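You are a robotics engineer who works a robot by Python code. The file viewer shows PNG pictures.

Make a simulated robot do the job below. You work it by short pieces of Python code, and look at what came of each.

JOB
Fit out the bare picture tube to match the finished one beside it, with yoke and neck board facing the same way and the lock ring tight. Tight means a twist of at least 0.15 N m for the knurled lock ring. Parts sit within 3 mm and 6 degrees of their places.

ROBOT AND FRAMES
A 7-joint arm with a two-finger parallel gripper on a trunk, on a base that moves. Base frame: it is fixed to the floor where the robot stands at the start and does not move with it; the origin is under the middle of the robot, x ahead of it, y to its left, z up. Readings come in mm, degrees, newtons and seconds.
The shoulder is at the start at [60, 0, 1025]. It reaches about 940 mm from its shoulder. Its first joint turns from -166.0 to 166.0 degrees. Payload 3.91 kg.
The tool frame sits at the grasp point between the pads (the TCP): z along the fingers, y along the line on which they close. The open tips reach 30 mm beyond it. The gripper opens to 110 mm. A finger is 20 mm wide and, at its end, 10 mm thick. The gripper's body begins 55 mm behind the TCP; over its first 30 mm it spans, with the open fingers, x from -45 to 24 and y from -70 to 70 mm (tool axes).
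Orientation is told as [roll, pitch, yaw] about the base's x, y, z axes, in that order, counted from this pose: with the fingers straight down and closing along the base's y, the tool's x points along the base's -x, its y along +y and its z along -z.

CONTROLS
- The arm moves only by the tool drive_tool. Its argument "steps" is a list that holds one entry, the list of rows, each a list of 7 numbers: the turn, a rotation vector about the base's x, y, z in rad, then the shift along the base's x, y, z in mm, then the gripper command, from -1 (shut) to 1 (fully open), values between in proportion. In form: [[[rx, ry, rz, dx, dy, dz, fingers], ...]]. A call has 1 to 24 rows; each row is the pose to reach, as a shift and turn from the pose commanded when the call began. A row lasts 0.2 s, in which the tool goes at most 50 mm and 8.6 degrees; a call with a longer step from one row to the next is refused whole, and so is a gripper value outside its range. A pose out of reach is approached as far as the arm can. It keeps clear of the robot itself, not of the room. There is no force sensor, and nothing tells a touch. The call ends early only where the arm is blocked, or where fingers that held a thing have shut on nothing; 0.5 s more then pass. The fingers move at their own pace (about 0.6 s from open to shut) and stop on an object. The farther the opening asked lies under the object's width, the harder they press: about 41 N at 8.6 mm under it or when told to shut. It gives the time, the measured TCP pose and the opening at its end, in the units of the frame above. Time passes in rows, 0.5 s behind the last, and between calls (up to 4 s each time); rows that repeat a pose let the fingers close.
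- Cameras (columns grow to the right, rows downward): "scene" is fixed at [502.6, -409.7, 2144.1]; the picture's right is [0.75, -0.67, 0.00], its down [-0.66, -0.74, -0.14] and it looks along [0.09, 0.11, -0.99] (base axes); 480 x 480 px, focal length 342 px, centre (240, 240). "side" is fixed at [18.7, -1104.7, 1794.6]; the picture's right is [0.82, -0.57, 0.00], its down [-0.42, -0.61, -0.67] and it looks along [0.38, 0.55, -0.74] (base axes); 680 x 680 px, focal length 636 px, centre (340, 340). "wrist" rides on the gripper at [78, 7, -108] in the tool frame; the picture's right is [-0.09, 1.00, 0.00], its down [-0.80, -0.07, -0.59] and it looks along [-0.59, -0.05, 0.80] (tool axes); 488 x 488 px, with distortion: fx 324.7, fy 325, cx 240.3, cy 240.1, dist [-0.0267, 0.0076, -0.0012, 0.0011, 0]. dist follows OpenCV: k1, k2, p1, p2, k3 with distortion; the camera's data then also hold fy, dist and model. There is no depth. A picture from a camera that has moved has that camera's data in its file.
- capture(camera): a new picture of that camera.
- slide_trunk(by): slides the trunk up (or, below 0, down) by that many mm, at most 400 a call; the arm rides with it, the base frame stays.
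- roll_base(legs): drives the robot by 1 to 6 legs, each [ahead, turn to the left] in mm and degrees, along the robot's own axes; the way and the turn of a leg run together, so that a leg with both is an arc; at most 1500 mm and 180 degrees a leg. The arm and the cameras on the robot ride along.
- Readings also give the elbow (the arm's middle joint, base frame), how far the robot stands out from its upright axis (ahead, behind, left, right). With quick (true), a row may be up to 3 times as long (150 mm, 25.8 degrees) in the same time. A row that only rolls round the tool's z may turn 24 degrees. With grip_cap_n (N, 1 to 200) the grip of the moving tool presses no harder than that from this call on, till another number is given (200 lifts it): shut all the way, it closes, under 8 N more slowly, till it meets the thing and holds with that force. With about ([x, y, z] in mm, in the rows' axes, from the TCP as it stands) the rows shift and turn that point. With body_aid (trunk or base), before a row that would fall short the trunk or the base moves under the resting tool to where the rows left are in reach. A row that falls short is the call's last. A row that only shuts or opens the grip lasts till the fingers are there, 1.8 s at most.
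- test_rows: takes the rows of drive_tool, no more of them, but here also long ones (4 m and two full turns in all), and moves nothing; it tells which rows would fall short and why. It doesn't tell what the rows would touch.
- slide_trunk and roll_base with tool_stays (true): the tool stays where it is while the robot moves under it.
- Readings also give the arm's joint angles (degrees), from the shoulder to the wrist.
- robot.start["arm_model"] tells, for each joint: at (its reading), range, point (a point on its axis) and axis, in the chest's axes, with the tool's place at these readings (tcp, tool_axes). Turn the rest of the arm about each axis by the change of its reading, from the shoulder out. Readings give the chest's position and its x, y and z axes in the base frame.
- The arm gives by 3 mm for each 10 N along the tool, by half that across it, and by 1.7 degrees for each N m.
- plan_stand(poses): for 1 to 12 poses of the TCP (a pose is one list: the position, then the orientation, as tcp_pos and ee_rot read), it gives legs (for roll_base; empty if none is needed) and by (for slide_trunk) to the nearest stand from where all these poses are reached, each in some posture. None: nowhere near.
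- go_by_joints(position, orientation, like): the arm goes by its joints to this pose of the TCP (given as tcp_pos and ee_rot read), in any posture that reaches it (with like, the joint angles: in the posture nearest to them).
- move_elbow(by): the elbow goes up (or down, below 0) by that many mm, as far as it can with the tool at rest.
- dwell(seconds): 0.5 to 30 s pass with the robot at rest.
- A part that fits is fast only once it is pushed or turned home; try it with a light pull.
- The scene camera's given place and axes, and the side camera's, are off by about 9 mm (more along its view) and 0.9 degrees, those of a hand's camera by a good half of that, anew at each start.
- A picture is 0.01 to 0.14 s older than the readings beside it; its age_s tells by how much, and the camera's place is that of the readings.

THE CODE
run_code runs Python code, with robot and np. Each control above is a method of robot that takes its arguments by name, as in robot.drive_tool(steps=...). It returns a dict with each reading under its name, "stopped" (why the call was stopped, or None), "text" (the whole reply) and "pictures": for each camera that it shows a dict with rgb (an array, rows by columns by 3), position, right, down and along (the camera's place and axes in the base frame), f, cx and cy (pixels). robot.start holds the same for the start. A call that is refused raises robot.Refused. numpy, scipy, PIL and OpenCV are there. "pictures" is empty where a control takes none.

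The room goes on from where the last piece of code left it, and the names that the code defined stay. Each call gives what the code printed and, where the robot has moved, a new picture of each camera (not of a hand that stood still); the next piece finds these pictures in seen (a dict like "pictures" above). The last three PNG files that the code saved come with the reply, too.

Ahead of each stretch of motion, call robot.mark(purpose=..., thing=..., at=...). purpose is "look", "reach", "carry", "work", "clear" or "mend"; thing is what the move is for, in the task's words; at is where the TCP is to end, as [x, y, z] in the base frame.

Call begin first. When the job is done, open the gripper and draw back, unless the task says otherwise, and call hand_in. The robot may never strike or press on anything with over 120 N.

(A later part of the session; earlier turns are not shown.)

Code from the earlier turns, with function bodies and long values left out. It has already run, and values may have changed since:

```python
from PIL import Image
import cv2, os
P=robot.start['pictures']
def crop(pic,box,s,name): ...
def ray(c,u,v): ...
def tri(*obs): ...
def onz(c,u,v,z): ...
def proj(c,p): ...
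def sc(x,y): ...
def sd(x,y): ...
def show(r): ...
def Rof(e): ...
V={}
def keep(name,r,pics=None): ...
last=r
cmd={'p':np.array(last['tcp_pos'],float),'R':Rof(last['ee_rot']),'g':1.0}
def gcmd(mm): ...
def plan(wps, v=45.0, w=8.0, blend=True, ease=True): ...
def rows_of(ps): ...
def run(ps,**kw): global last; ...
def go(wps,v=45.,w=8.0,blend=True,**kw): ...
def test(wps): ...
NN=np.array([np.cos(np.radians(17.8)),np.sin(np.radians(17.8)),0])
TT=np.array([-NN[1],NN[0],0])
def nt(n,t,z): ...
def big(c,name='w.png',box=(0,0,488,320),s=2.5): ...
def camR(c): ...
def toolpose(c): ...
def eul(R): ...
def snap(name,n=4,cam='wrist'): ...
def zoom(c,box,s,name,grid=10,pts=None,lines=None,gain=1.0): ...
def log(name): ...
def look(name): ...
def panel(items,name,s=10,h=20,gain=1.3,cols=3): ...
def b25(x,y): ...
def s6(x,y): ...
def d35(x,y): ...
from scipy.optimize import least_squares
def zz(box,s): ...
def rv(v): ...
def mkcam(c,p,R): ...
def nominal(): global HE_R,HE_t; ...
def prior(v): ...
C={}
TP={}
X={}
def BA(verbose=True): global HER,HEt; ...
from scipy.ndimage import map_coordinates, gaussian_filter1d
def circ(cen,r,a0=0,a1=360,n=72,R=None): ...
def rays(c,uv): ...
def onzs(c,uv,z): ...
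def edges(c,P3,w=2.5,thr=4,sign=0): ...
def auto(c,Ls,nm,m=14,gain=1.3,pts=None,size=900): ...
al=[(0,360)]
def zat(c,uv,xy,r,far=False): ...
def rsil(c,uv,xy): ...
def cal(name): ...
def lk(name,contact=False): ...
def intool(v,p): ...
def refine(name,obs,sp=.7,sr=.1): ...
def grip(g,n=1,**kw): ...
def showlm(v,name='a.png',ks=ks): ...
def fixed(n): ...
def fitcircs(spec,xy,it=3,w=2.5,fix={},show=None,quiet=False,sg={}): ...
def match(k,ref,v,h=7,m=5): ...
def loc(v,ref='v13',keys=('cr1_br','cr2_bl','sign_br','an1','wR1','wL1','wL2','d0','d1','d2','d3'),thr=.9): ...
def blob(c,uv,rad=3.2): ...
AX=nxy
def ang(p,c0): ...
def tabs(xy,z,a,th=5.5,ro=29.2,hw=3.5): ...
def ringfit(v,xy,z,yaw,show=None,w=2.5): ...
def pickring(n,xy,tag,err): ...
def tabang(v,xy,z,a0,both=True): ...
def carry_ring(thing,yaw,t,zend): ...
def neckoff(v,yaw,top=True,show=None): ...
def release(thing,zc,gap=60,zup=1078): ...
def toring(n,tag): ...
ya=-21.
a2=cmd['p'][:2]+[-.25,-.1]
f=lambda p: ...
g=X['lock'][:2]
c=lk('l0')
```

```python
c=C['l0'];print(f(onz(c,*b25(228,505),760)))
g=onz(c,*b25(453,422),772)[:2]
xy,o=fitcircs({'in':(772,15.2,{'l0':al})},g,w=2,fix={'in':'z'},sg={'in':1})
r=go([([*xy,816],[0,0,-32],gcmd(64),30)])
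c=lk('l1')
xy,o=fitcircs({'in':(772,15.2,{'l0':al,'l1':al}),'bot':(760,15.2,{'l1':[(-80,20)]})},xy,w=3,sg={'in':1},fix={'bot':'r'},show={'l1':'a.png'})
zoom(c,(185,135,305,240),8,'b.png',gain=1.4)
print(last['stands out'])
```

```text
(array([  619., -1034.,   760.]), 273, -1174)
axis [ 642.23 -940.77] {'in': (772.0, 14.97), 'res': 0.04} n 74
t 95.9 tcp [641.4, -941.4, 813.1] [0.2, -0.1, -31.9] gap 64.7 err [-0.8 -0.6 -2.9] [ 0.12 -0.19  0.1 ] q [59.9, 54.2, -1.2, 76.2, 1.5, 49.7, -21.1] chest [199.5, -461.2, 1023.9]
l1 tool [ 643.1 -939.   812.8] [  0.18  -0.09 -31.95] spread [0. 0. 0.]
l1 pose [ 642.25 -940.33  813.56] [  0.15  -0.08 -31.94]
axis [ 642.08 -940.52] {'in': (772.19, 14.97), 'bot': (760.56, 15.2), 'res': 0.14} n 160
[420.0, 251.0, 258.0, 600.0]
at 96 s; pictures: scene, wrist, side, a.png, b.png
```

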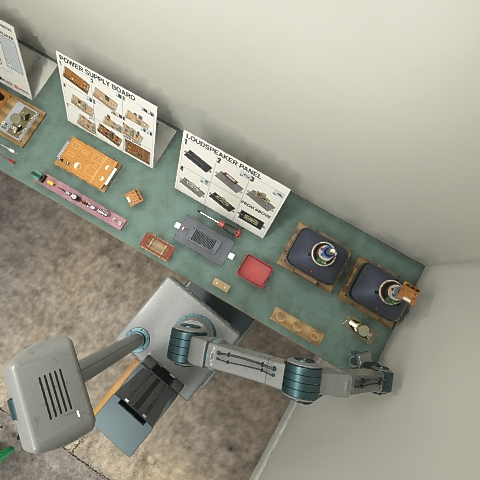

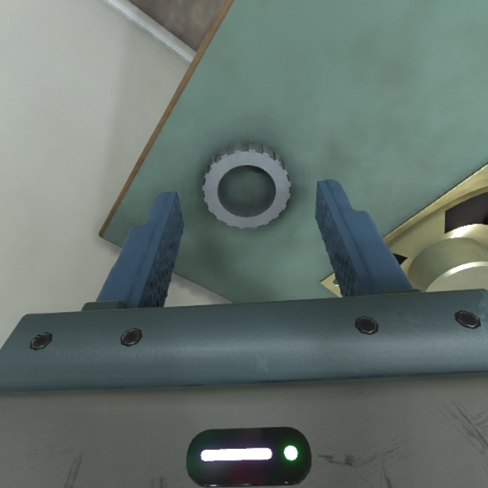

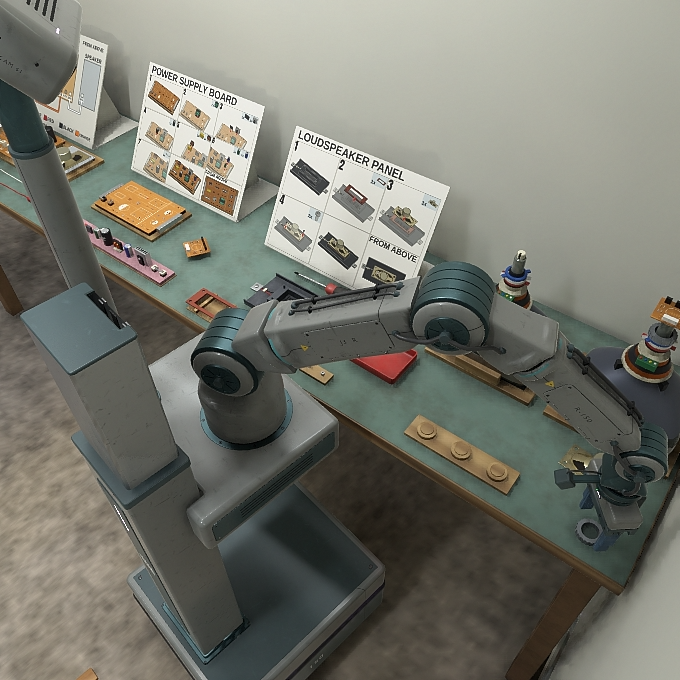

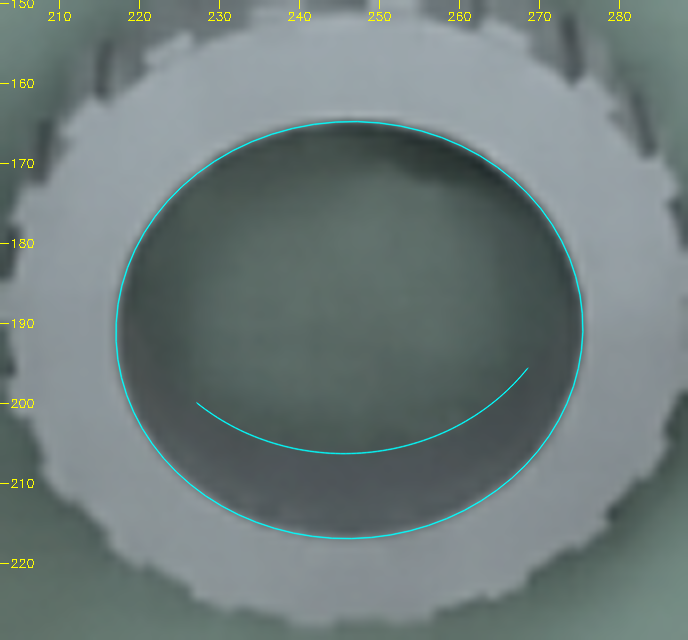

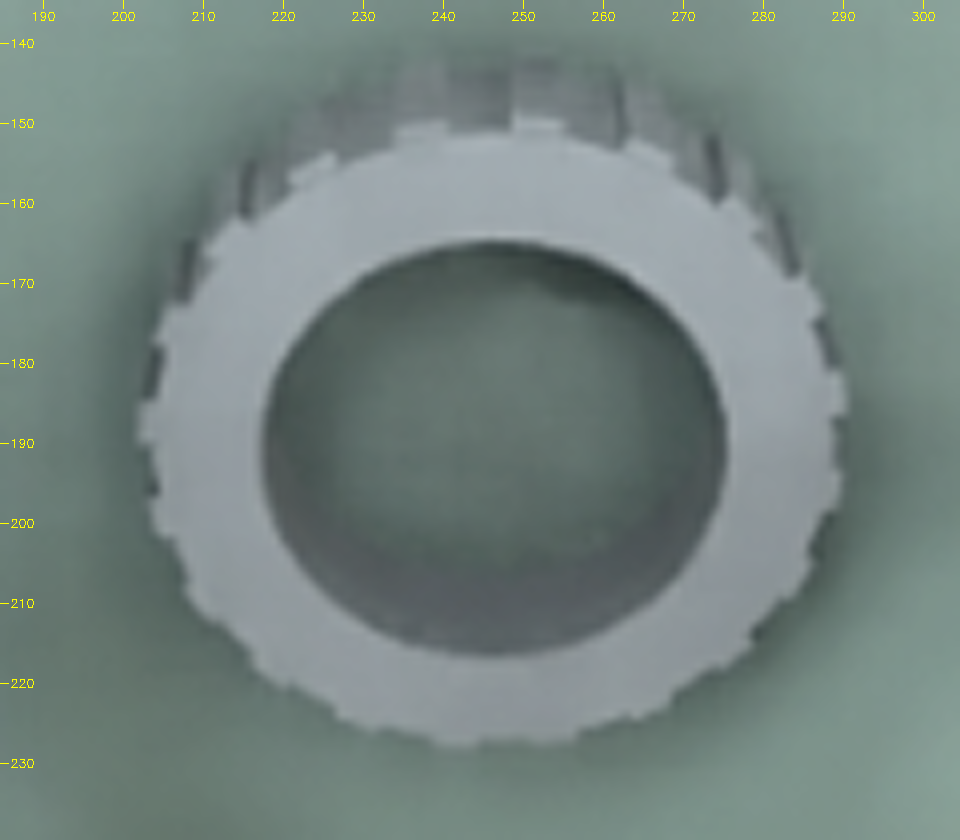

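```python
r=go([([642.2,-940.8,795.2],None,gcmd(60),10)])
c=lk('l2')
xy,o=fitcircs({'in':(772,15,{'l2':al})},xy,w=3,sg={'in':1},fix={'in':'z'});t=intool('l2',[*xy,772]);print(t)
if np.linalg.norm(t[:2])<1.5 and 19.5<t[2]<23 and o['res']<.3:
    grip(-1);c=lk('l3')
    xy,o=fitcircs({'in':(772,15,{'l3':al})},xy,w=3,sg={'in':1},fix={'in':'z'},show={'l3':'a.png'});tl=intool('l3',[*xy,772]);print(tl)
```

```text
t 96.9 tcp [641.2, -941.4, 793.6] [0.2, 0.0, -31.9] gap 62.0 err [-1.  -0.6 -1.6] [ 0.17 -0.11  0.1 ] q [59.9, 56.1, -1.2, 75.9, 1.6, 48.1, -21.2] chest [199.6, -461.3, 1023.9]
l2 tool [ 642.8 -939.4  794.4] [  0.14   0.06 -31.91] spread [0. 0. 0.]
l2 pose [ 642.02 -940.48  794.25] [  0.14   0.02 -31.92]
axis [ 641.44 -940.03] {'in': (772.0, 14.93), 'res': 0.03} n 74
[ 0.72456958  0.02619293 22.24617935]
t 98.0 tcp [640.9, -941.4, 793.6] [0.2, 0.0, -31.9] gap 44.2 err [-1.3 -0.6 -1.6] [ 0.17 -0.11  0.1 ] q [60.0, 56.1, -1.2, 75.9, 1.6, 48.1, -21.2] chest [199.5, -461.2, 1023.9]
l3 tool [ 642.5 -939.4  794.4] [  0.14   0.05 -31.91] spread [0. 0. 0.]
l3 pose [ 641.79 -940.49  794.25] [  0.14   0.02 -31.92]
axis [ 641.06 -939.91] {'in': (772.0, 14.93), 'res': 0.04} n 74
[ 0.91771062  0.05676553 22.24867056]
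at 98 s; pictures: scene, wrist, side, a.png
```

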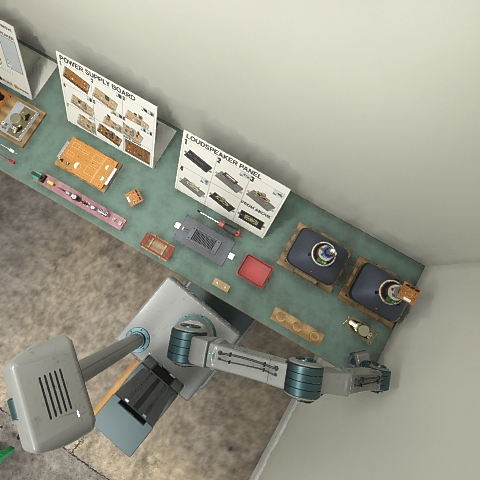

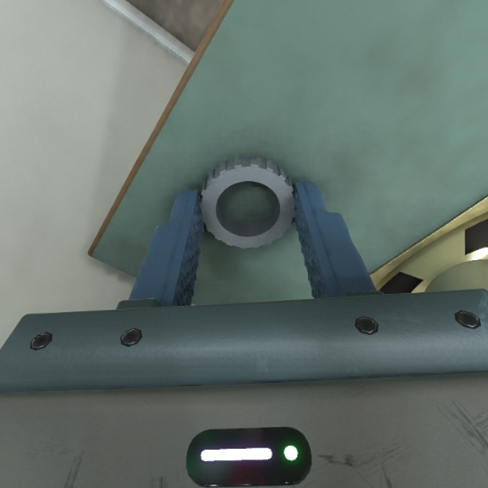

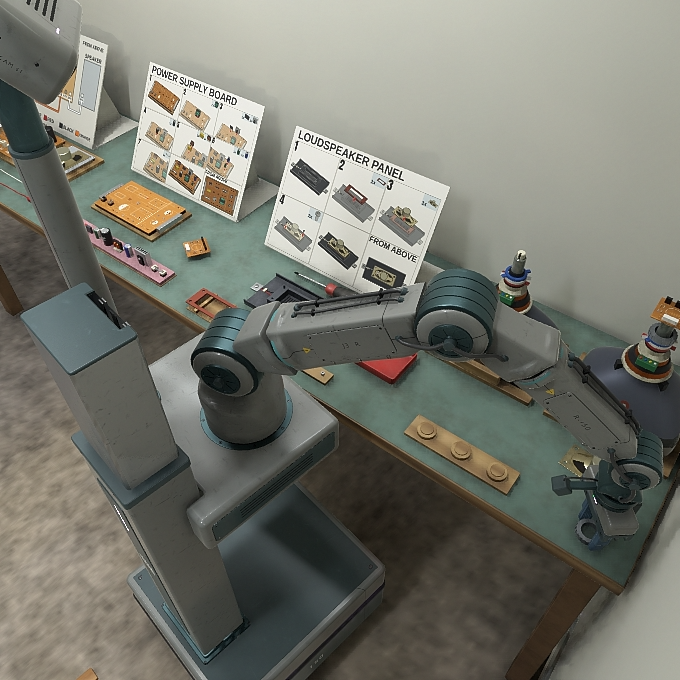

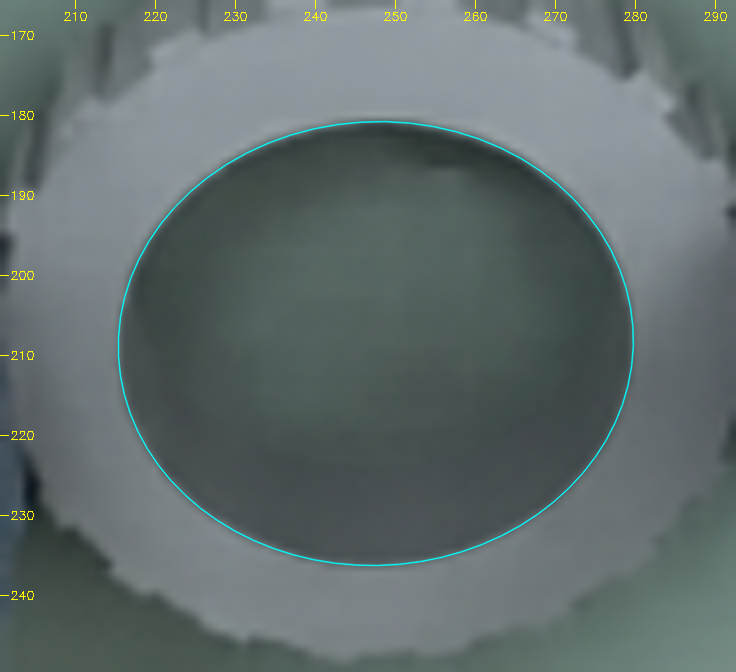

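```python
tl=np.array([.7,.05,22.6]);ya=150
def axy(yaw,base=None): return (AX if base is None else base)-(Rof([0,0,yaw])@np.r_[tl[:2],0])[:2]
a=axy(ya)
wps=[([642.2,-940.8,818],[0,0,-32],-1,16),([635,-860,900],[0,0,-10],-1),([680,-720,1030],[0,0,60],-1),([770,-590,1090],[0,0,120],-1),([*a,1088],[0,0,143],-1,25),([*a,1074],[0,0,ya],-1,10)]
ps=plan(wps,w=8.4);print(len(ps));test(wps)
robot.mark(purpose='carry',thing='lock ring',at=[808,-545,1023])
r=run(ps);print(r['text'])
c=lk('lc');o=neckoff('lc',ya,show='b.png');print('needed',AX-a)
big(c,box=(130,60,360,300),s=4)
```

```text
25
every row is in reach
t 103.8 tcp [807.0, -544.6, 1074.4] [-0.1, -0.1, 150.1] gap 44.2 err [-0.4 -0.1  0.4] [0.14 0.04 0.1 ] q [46.2, 33.8, 44.3, 79.0, -23.4, 76.6, -142.9] chest [199.4, -460.5, 1025.9]
time: 103.8
tcp_pos: [807.0, -544.6, 1074.4]
ee_rot: [-0.1, -0.1, 150.1]
finger_gap: 44.2
joint angles: [46.2, 33.8, 44.3, 79.0, -23.4, 76.6, -142.9]
elbow: [462.3, -574.6, 1327.0]
joints allow a turn about the tool's z of: [340.0, -50.0]
trunk travel left (down, up): [-470.0, 140.0]
robot x, y, heading: [197.6, -460.2, 8.8]
stands out: [671.0, 251.0, 258.0, 258.0]
chest position: [199.4, -460.5, 1025.9]
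chest axes: [[0.9887, 0.1498, 0.0], [-0.1498, 0.9887, 0.0002], [0.0001, -0.0002, 1.0]]
lc tool [ 811.4 -546.1 1072.3] [ -0.06  -0.05 149.95] spread [0. 0. 0.]
lc pose [ 808.85 -545.16 1073.47] [ -0.06  -0.06 150.02]
lc pose [ 808.85 -545.16 1073.47] [ -0.06  -0.06 150.02]
axis minus TCP {'pins': array([-0.78, -0.46]), 'top': array([-0.16, -0.42])}
needed [ 0.58121778 -0.39330127]
at 104 s; pictures: scene, wrist, side, b.png, w.png
```

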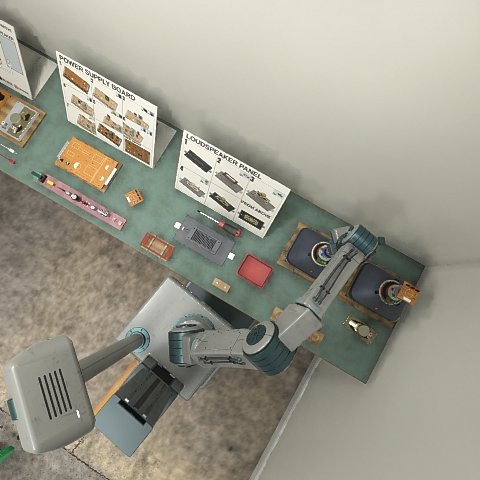

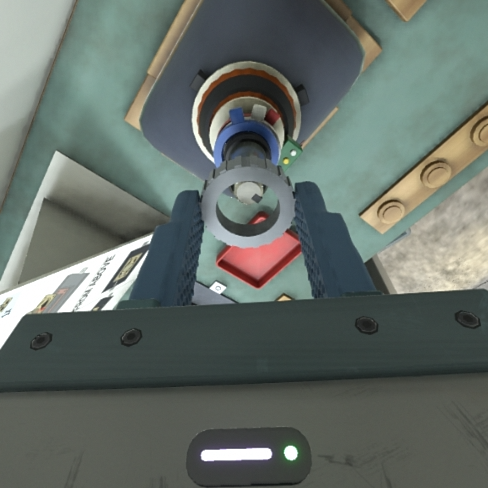

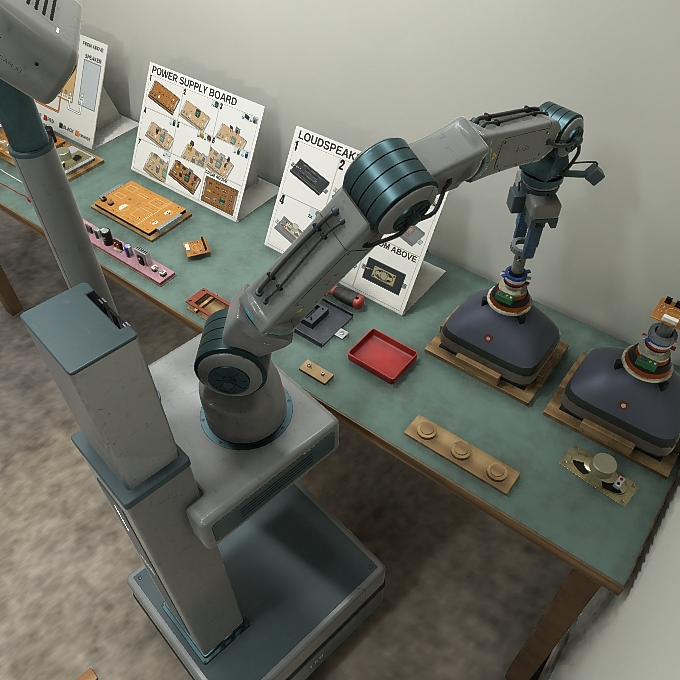

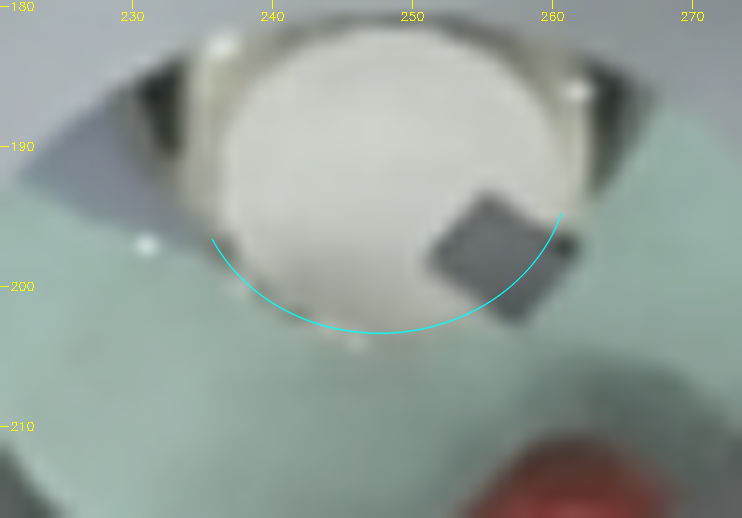

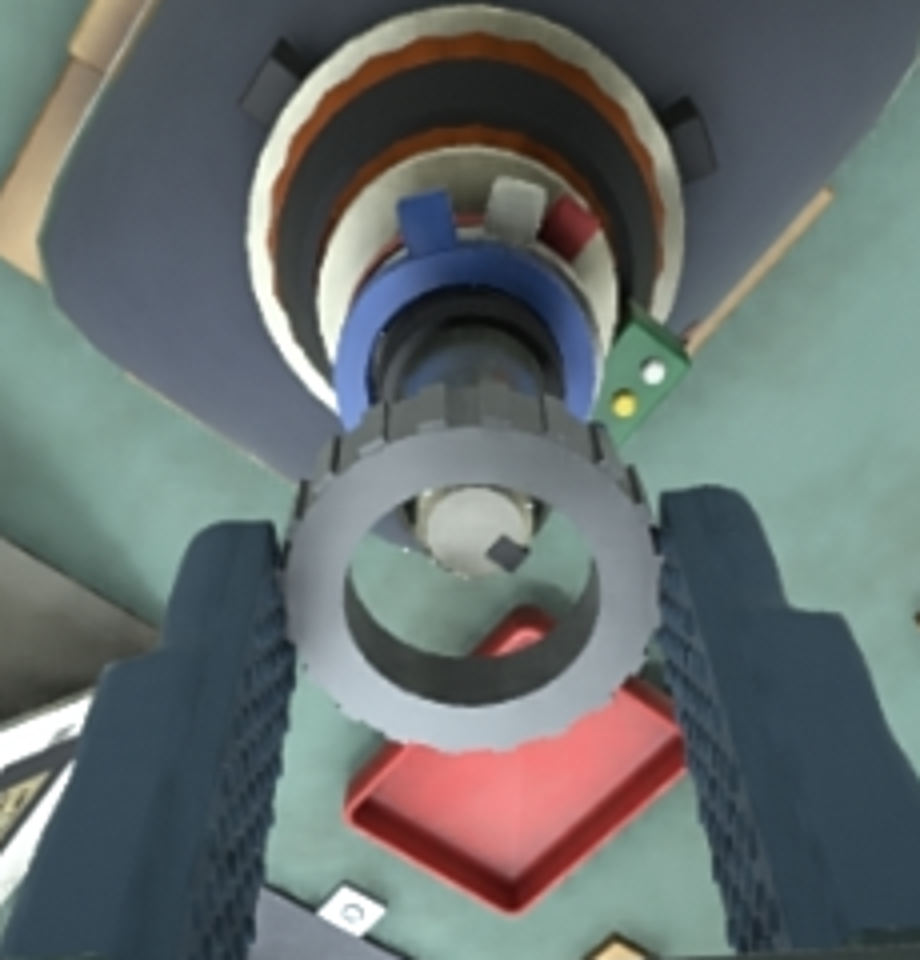

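```python
r=go([([*(a+[-.5,0]),1029],None,None,12)])
c=lk('ld');o=neckoff('ld',ya);print('needed',AX-a)
xy,o=fitcircs({'sh':(1019.6,11.3,{'ld':[(ya+110,ya+250)]}),'sh2':(1021,9.7,{'ld':[(ya+110,ya+250)]})},AX,w=2,fix={'sh':'zr','sh2':'zr'},show={'ld':'a.png'});print(xy-TP['ld'][0][:2])
big(c,box=(130,60,360,300),s=4)
```

```text
t 105.2 tcp [807.3, -543.7, 1028.3] [-0.1, -0.1, 150.1] gap 44.2 err [ 0.4  0.8 -0.7] [0.14 0.04 0.1 ] q [46.1, 35.5, 43.0, 83.9, -24.8, 70.5, -141.5] chest [199.4, -460.3, 1025.9]
ld tool [ 811.3 -544.7 1027.7] [ -0.04  -0.07 149.95] spread [0. 0. 0.]
ld pose [ 808.85 -544.25 1028.2 ] [ -0.05  -0.07 150.02]
ld pose [ 808.85 -544.25 1028.2 ] [ -0.05  -0.07 150.02]
axis minus TCP {'pins': array([ 0.05, -1.43]), 'top': array([-0.  , -1.19])}
needed [ 0.58121778 -0.39330127]
axis [ 808.75 -545.61] {'sh': (1019.6, 11.3), 'sh2': (1021.0, 9.7), 'res': 0.15} n 58
[-0.09750792 -1.35900629]
at 105 s; pictures: scene, wrist, side, a.png, w.png
```

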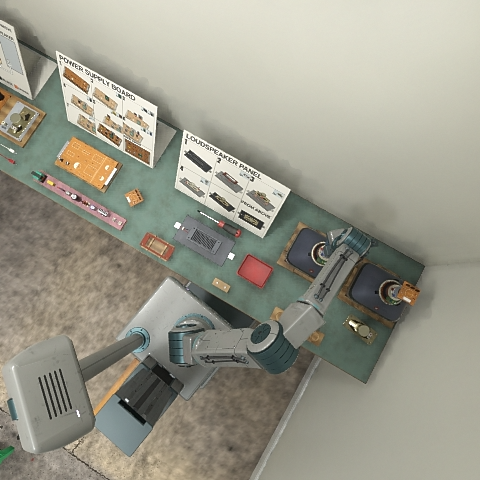

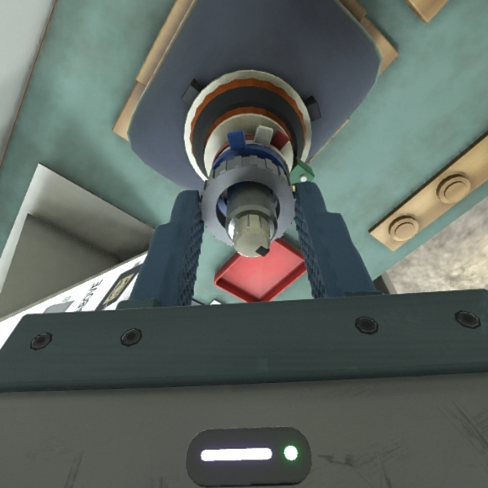

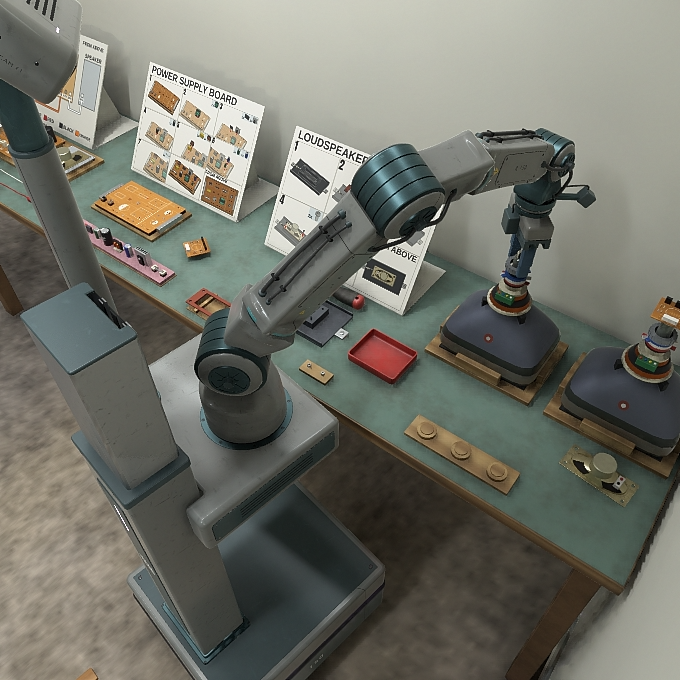

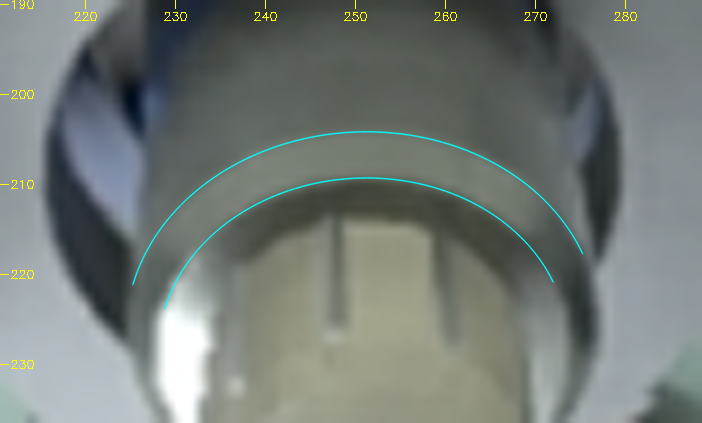

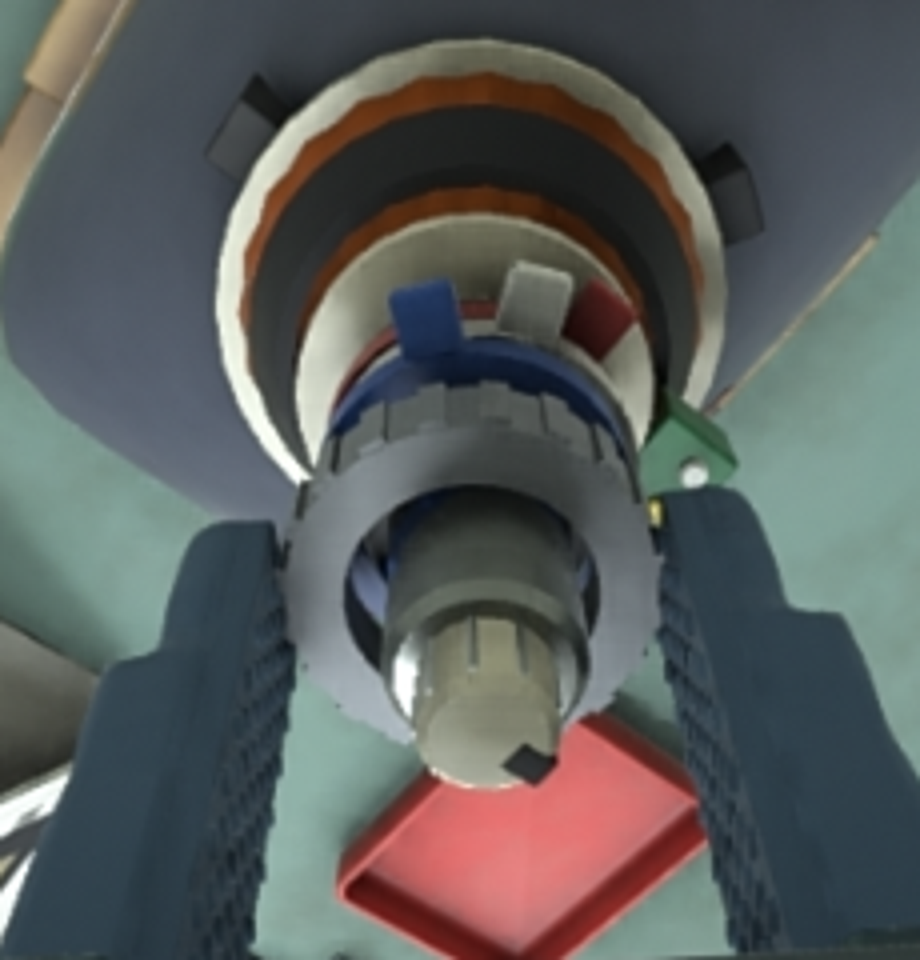

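```python
a2=cmd['p'][:2]+[-.4,-.6]
r=go([([*a2,1019.5],None,None,2.5)])
def nk(v,yaw,show=None):
    A=lambda a_,b_:[(yaw+a_,yaw+b_)]
    xy,o=fitcircs({'sh':(1019.6,11.3,{v:A(110,250)}),'sh2':(1021,9.7,{v:A(110,250)})},AX,w=2.2,fix={'sh':'zr','sh2':'zr'},show={v:show} if show else None,quiet=True)
    t=intool(v,[*xy,1020]);print('neck in tool',t.round(2),o['res']);return t
c=lk('le',True);nk('le',ya);big(c,box=(130,60,360,300),s=4)
```

```text
t 106.3 tcp [807.8, -545.7, 1021.5] [0.0, 0.0, 150.1] gap 44.2 err [ 1.3 -0.6  2. ] [0.  0.  0.1] q [46.1, 35.9, 42.8, 84.5, -25.1, 69.5, -141.4] chest [199.4, -460.2, 1026.0]
le tool [ 810.7 -545.4 1020.9] [  0.08  -0.13 150.03] spread [0. 0. 0.]
le pose [ 809.24 -545.56 1021.19] [  0.04  -0.07 150.07]
neck in tool [-2.35  0.52  1.19] 0.35
at 106 s; pictures: scene, wrist, side, w.png
```

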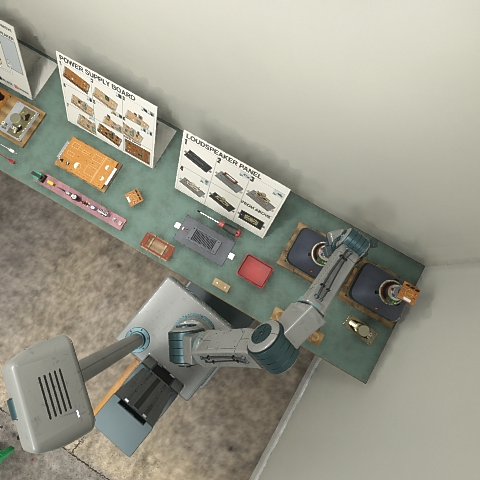

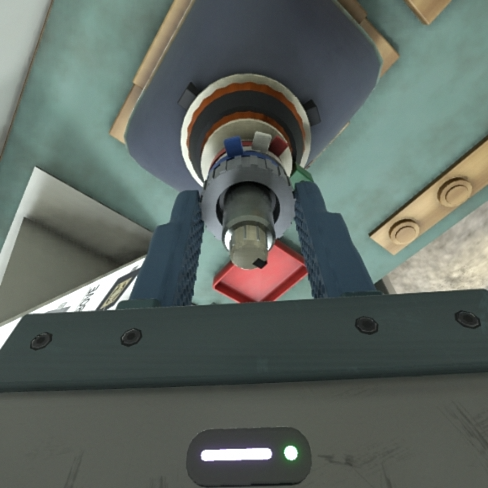

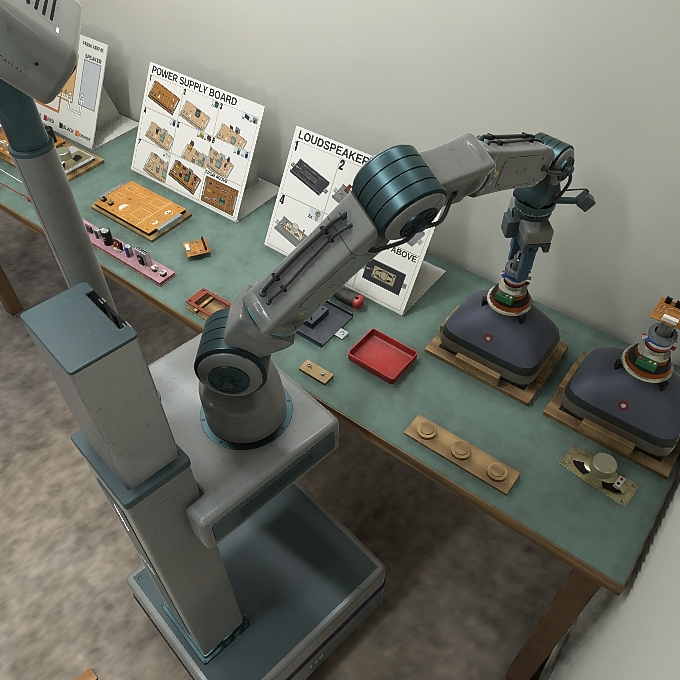

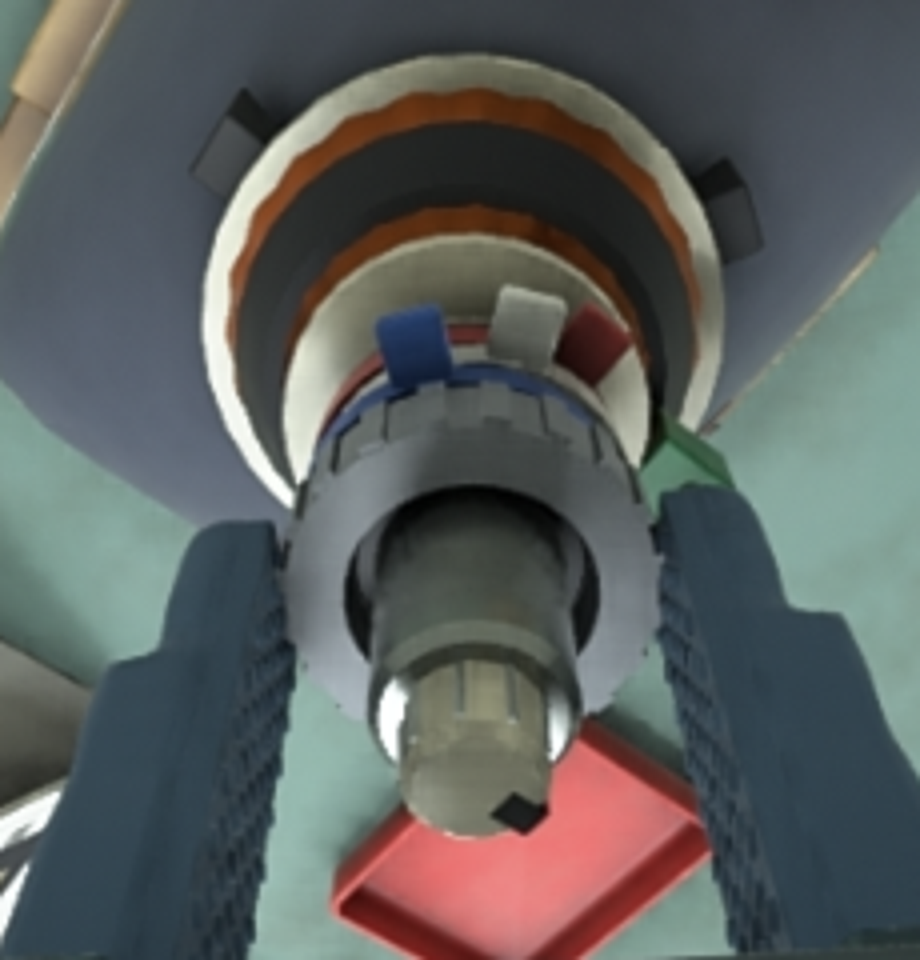

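```python
def nk(v,yaw,show=None):
    A=lambda a_,b_:[(yaw+a_,yaw+b_)];p,R=TP[v];g=(p+R@np.r_[tl[:2],0])[:2]
    xy,o=fitcircs({'sh':(1019.6,11.3,{v:A(110,250)}),'sh2':(1021,9.7,{v:A(110,250)})},g,w=2.2,fix={'sh':'zr','sh2':'zr'},show={v:show} if show else None,quiet=True)
    t=intool(v,[*xy,1020]);print('neck in tool',t.round(2),o['res']);return t
nk('le',ya)
cen=cmd['p'][:2]+(AX-axy(ya));print(cen)
st={'yaw':150.}
def turn(deg,z,step=18,cen1=None,**kw):
    global cen
    n=int(np.ceil(abs(deg)/step));y0=st['yaw'];z0=cmd['p'][2];c1=cen if cen1 is None else cen1
    ps=[(np.r_[axy(y0+deg*s,cen+(c1-cen)*s),z0+(z-z0)*s],Rof([0,0,y0+deg*s]),cmd['g']) for s in np.arange(1,n+1)/n]
    try: r=run(ps,**kw)
    except robot.Refused as e:
        print('refused',e);return None
    st['yaw']=y0+deg;cen=c1;return r
robot.mark(purpose='work',thing='lock ring',at=[808,-545,1017])
r=turn(-108,1018.6,cen1=(cen+AX)/2,grip_cap_n=15)
c=lk('lf',True);nk('lf',st['yaw']);big(c,box=(130,60,360,300),s=4)
```

```text
neck in tool [ 0.08 -0.14  1.19] 0.15
[ 807.1212987  -545.44740257]
t 107.9 tcp [807.8, -545.6, 1020.7] [-0.1, -0.2, 42.0] gap 44.2 err [-0.3 -0.9  2.1] [ 0.06 -0.22 -0.  ] q [31.8, 31.1, 19.9, 84.4, -11.0, 66.3, -43.7] chest [199.1, -460.2, 1025.6]
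lf tool [ 807.7 -544.5 1020.8] [-0.06 -0.15 42.13] spread [0. 0. 0.]
lf pose [ 807.76 -545.04 1020.76] [-0.08 -0.18 42.06]
neck in tool [-0.07 -0.13  0.76] 0.11
at 108 s; pictures: scene, wrist, side, w.png
```

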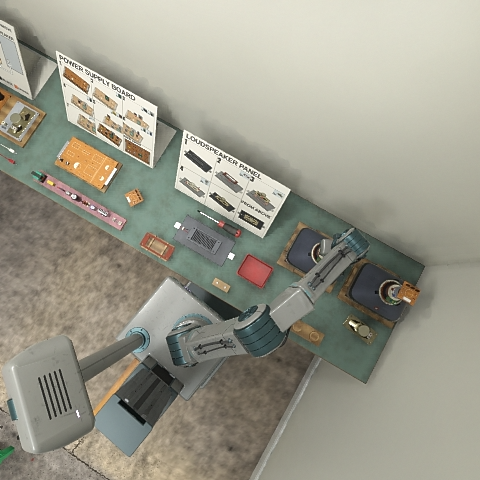

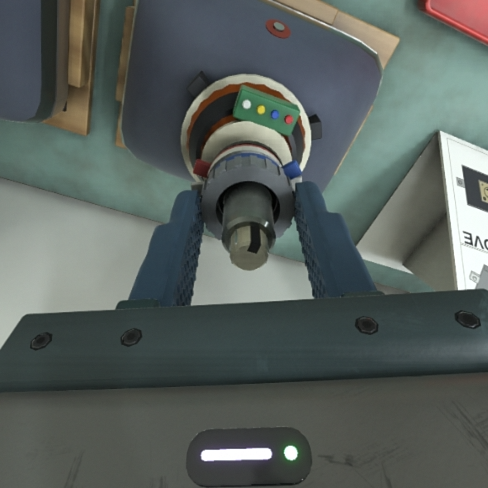

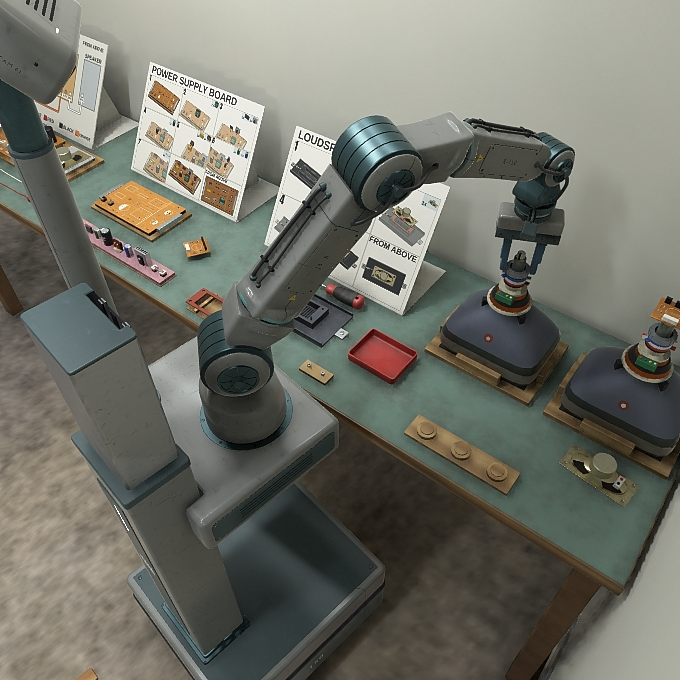

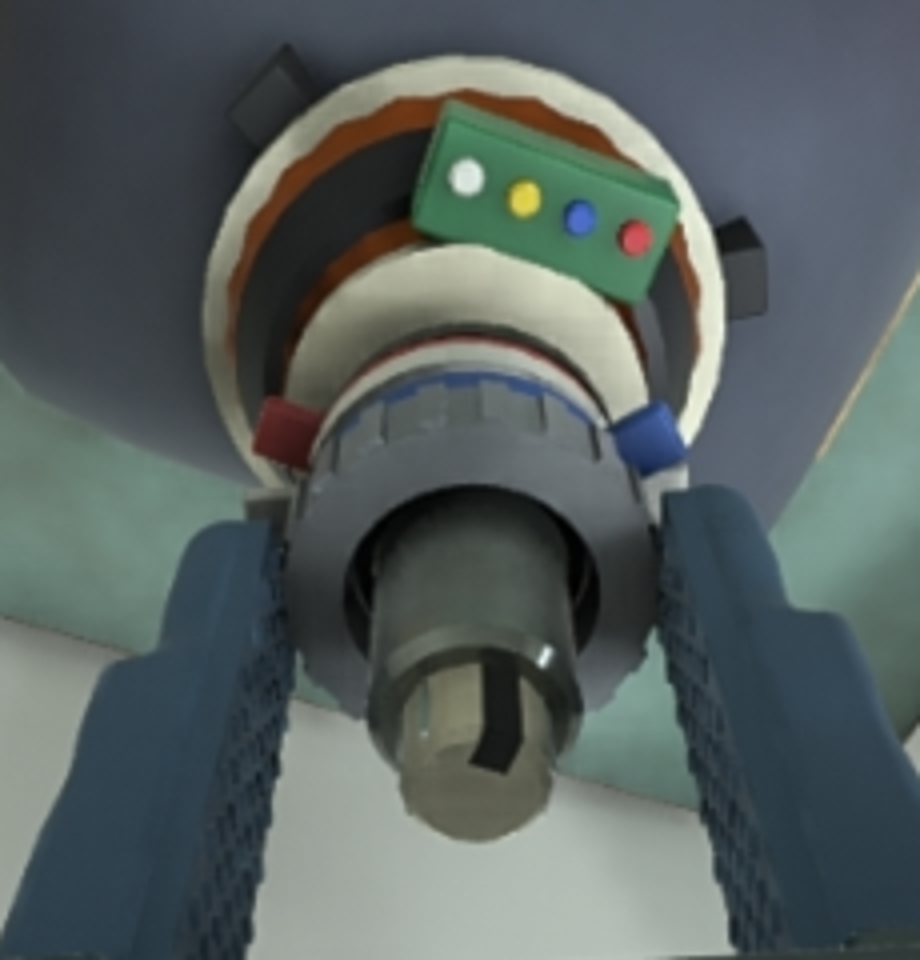

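```python
print([l for l in last['text'].split('\n') if 'allow' in l])
def toolcam(v): return mkcam(V[v],HEt,HER)
def ribs(v,zt=22.6,x=.7):
    c=toolcam(v);a_=np.radians(np.arange(-60,60,.5));pr=0
    for dz in(3,5,7,9):
        uv=proj(c,np.stack([x+22.1*np.cos(a_),22.1*np.sin(a_),0*a_+zt+dz],1));pr=pr+map_coordinates(c['rgb'].mean(2),[uv[:,1],uv[:,0]],order=1)
    return pr/4
def neckz(v):
    # height of the TCP from the neck's shoulder in the picture, the neck being on the ring's axis
    c=toolcam(v);z=TP[v][0][2]-1019.6
    for i in range(3):
        a_=np.radians(np.arange(-50,51,5));P3=np.stack([.1+11.3*np.cos(a_),-.13+11.3*np.sin(a_),0*a_+z],1);e=edges(c,P3,w=2.4,thr=2)
        f_=lambda z_:np.linalg.norm(onzs(c,e,z_[0])[:,:2]-[.1,-.13],axis=1)-11.3
        z=least_squares(f_,[z],loss='soft_l1',f_scale=.1).x[0]
    return round(1019.6+z,2)
tl=np.array([.3,0,23])
r=turn(-207,1017.3,step=21,cen1=AX)
print([l for l in last['text'].split('\n') if 'allow' in l])
c=lk('lg',True);print([neckz(v) for v in('le','lf','lg')])
def strip(vs,name='w.png',box=(190,125,305,280),s=4):
    Image.fromarray(np.hstack([cv2.resize(V[v]['rgb'][box[1]:box[3],box[0]:box[2]],None,fx=s,fy=s,interpolation=cv2.INTER_CUBIC) for v in vs])).save(name)
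strip(['le','lf','lg'])
```

```text
["joints allow a turn about the tool's z of: [260.0, -160.0]"]
t 110.5 tcp [806.8, -546.0, 1020.2] [0.0, 0.0, -165.1] gap 44.2 err [-0.9 -1.1  2.9] [ 0.   0.  -0.1] q [1.7, 31.8, -24.5, 84.6, 13.8, 66.5, 145.2] chest [198.9, -460.3, 1026.3]
["joints allow a turn about the tool's z of: [60.0, -360.0]"]
lg tool [ 810.8 -544.9 1019.3] [   0.02    0.12 -165.04] spread [0. 0. 0.]
lg pose [ 808.78 -545.46 1019.77] [   0.01    0.06 -165.07]
[np.float64(1021.18), np.float64(1020.5), np.float64(1019.92)]
at 110 s; pictures: scene, wrist, side, w.png
```

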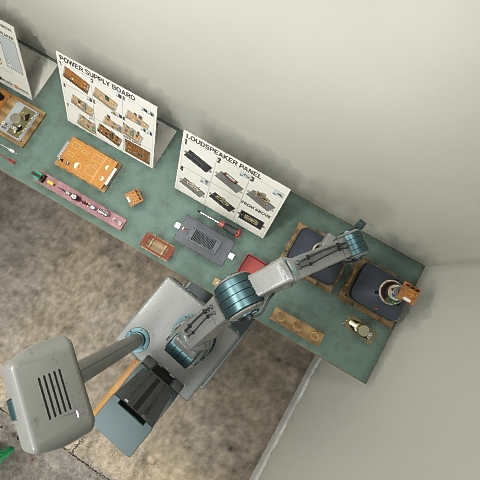

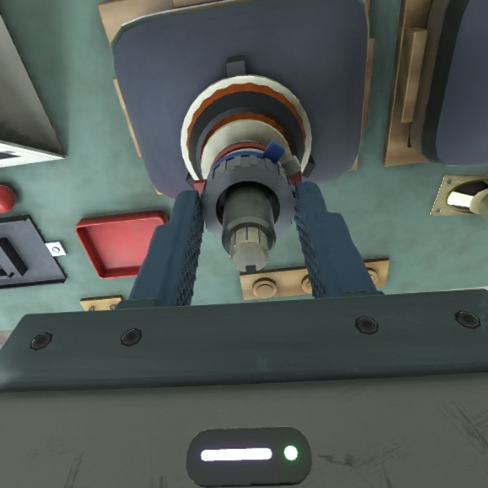

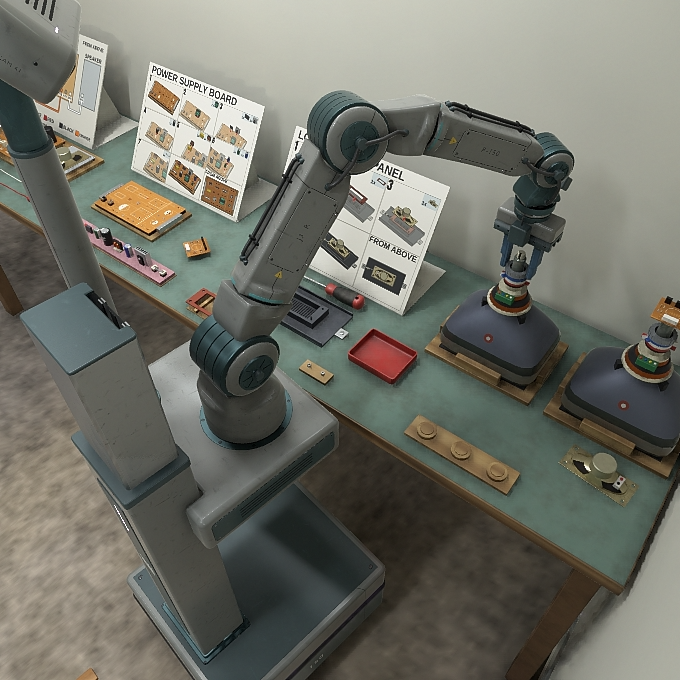

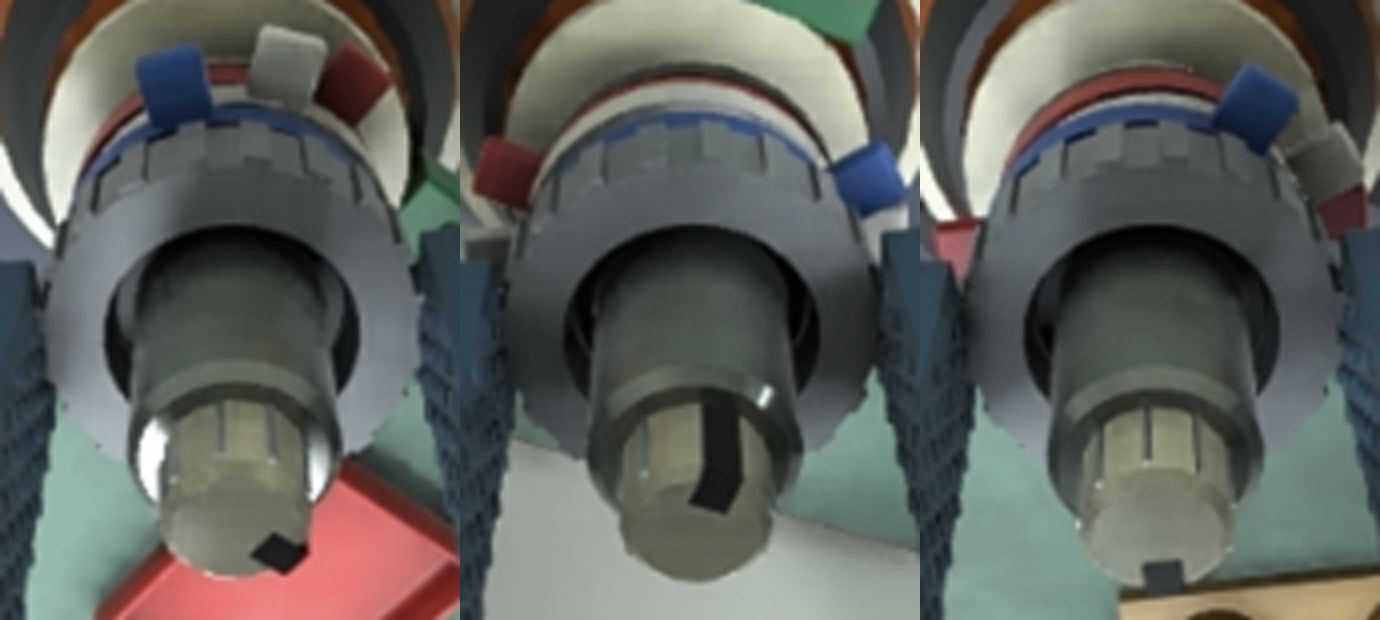

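```python
def ringtop(v):
    c=toolcam(v);x=np.array([.1,-.1,23.])
    best=None
    for z0 in (20,21.5,23,24.5):
        z=z0
        for i in range(3):
            e=edges(c,circ([.1,-.05,z],15.05,-75,75,31),w=2,thr=3)
            if len(e)<5: break
            s=least_squares(lambda z_:np.linalg.norm(onzs(c,e,z_[0])[:,:2]-[.1,-.05],axis=1)-15.05,[z],loss='soft_l1',f_scale=.1);z=s.x[0]
        if len(e)>=5 and (best is None or len(e)-20*s.cost>best[0]): best=(len(e)-20*s.cost,z)
    return round(best[1],2)
def state(v):
    a_,b_=neckz(v),ringtop(v);print(v,'tcp z',a_,'ring top in tool',b_,'ring top z',round(a_-b_,2))
for v in('le','lf','lg'): state(v)
tl=np.array([0,0,23.])
def regrip(z,to=165):
    run([(np.r_[cmd['p'][:2],z],cmd['R'].copy(),gcmd(58))]*2)
    turn(to-st['yaw'],z,step=23)
    grip(-1)
regrip(1020.5)
c=lk('lh',True);state('lh')
r=turn(-170,1019,step=22)
c=lk('li',True);state('li')
strip(['lg','lh','li'])
```

```text
le tcp z 1021.18 ring top in tool 23.73 ring top z 997.45
lf tcp z 1020.5 ring top in tool 23.77 ring top z 996.73
lg tcp z 1019.92 ring top in tool 23.86 ring top z 996.06
t 111.0 tcp [808.1, -544.8, 1020.8] [0.0, 0.0, -165.1] gap 58.6 err [0.4 0.1 0.3] [ 0.   0.  -0.1] q [1.7, 31.8, -24.5, 84.6, 13.8, 66.6, 145.3] chest [199.3, -460.3, 1026.1]
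t 114.5 tcp [809.2, -545.4, 1019.6] [-0.1, -0.1, 165.2] gap 58.6 err [ 1.2 -0.6 -0.9] [0.12 0.07 0.2 ] q [48.0, 37.4, 46.4, 84.3, -27.8, 70.3, -154.5] chest [199.3, -459.8, 1026.1]
t 116.1 tcp [808.5, -544.5, 1019.9] [-0.2, -0.1, 165.3] gap 44.6 err [ 0.5  0.3 -0.6] [0.22 0.05 0.3 ] q [48.1, 37.4, 46.4, 84.3, -27.8, 70.3, -154.8] chest [199.2, -460.0, 1026.1]
lh tool [ 811.1 -546.  1020. ] [ -0.15  -0.05 165.27] spread [0. 0. 0.]
lh pose [ 809.78 -545.25 1019.94] [ -0.17  -0.07 165.29]
lh tcp z 1017.5 ring top in tool 20.91 ring top z 996.59
t 118.3 tcp [807.1, -545.6, 1018.6] [-0.3, 0.2, -5.2] gap 44.4 err [-0.9 -0.8 -0.4] [-0.28  0.23 -0.2 ] q [24.5, 30.3, 9.3, 84.6, -5.5, 65.6, -0.4] chest [199.0, -460.4, 1026.1]
li tool [ 807.1 -544.3 1019.1] [-0.09  0.12 -5.27] spread [0. 0. 0.]
li pose [ 807.12 -544.97 1018.83] [-0.19  0.16 -5.23]
li tcp z 1017.14 ring top in tool 21.06 ring top z 996.08
at 118 s; pictures: scene, wrist, side, w.png
```

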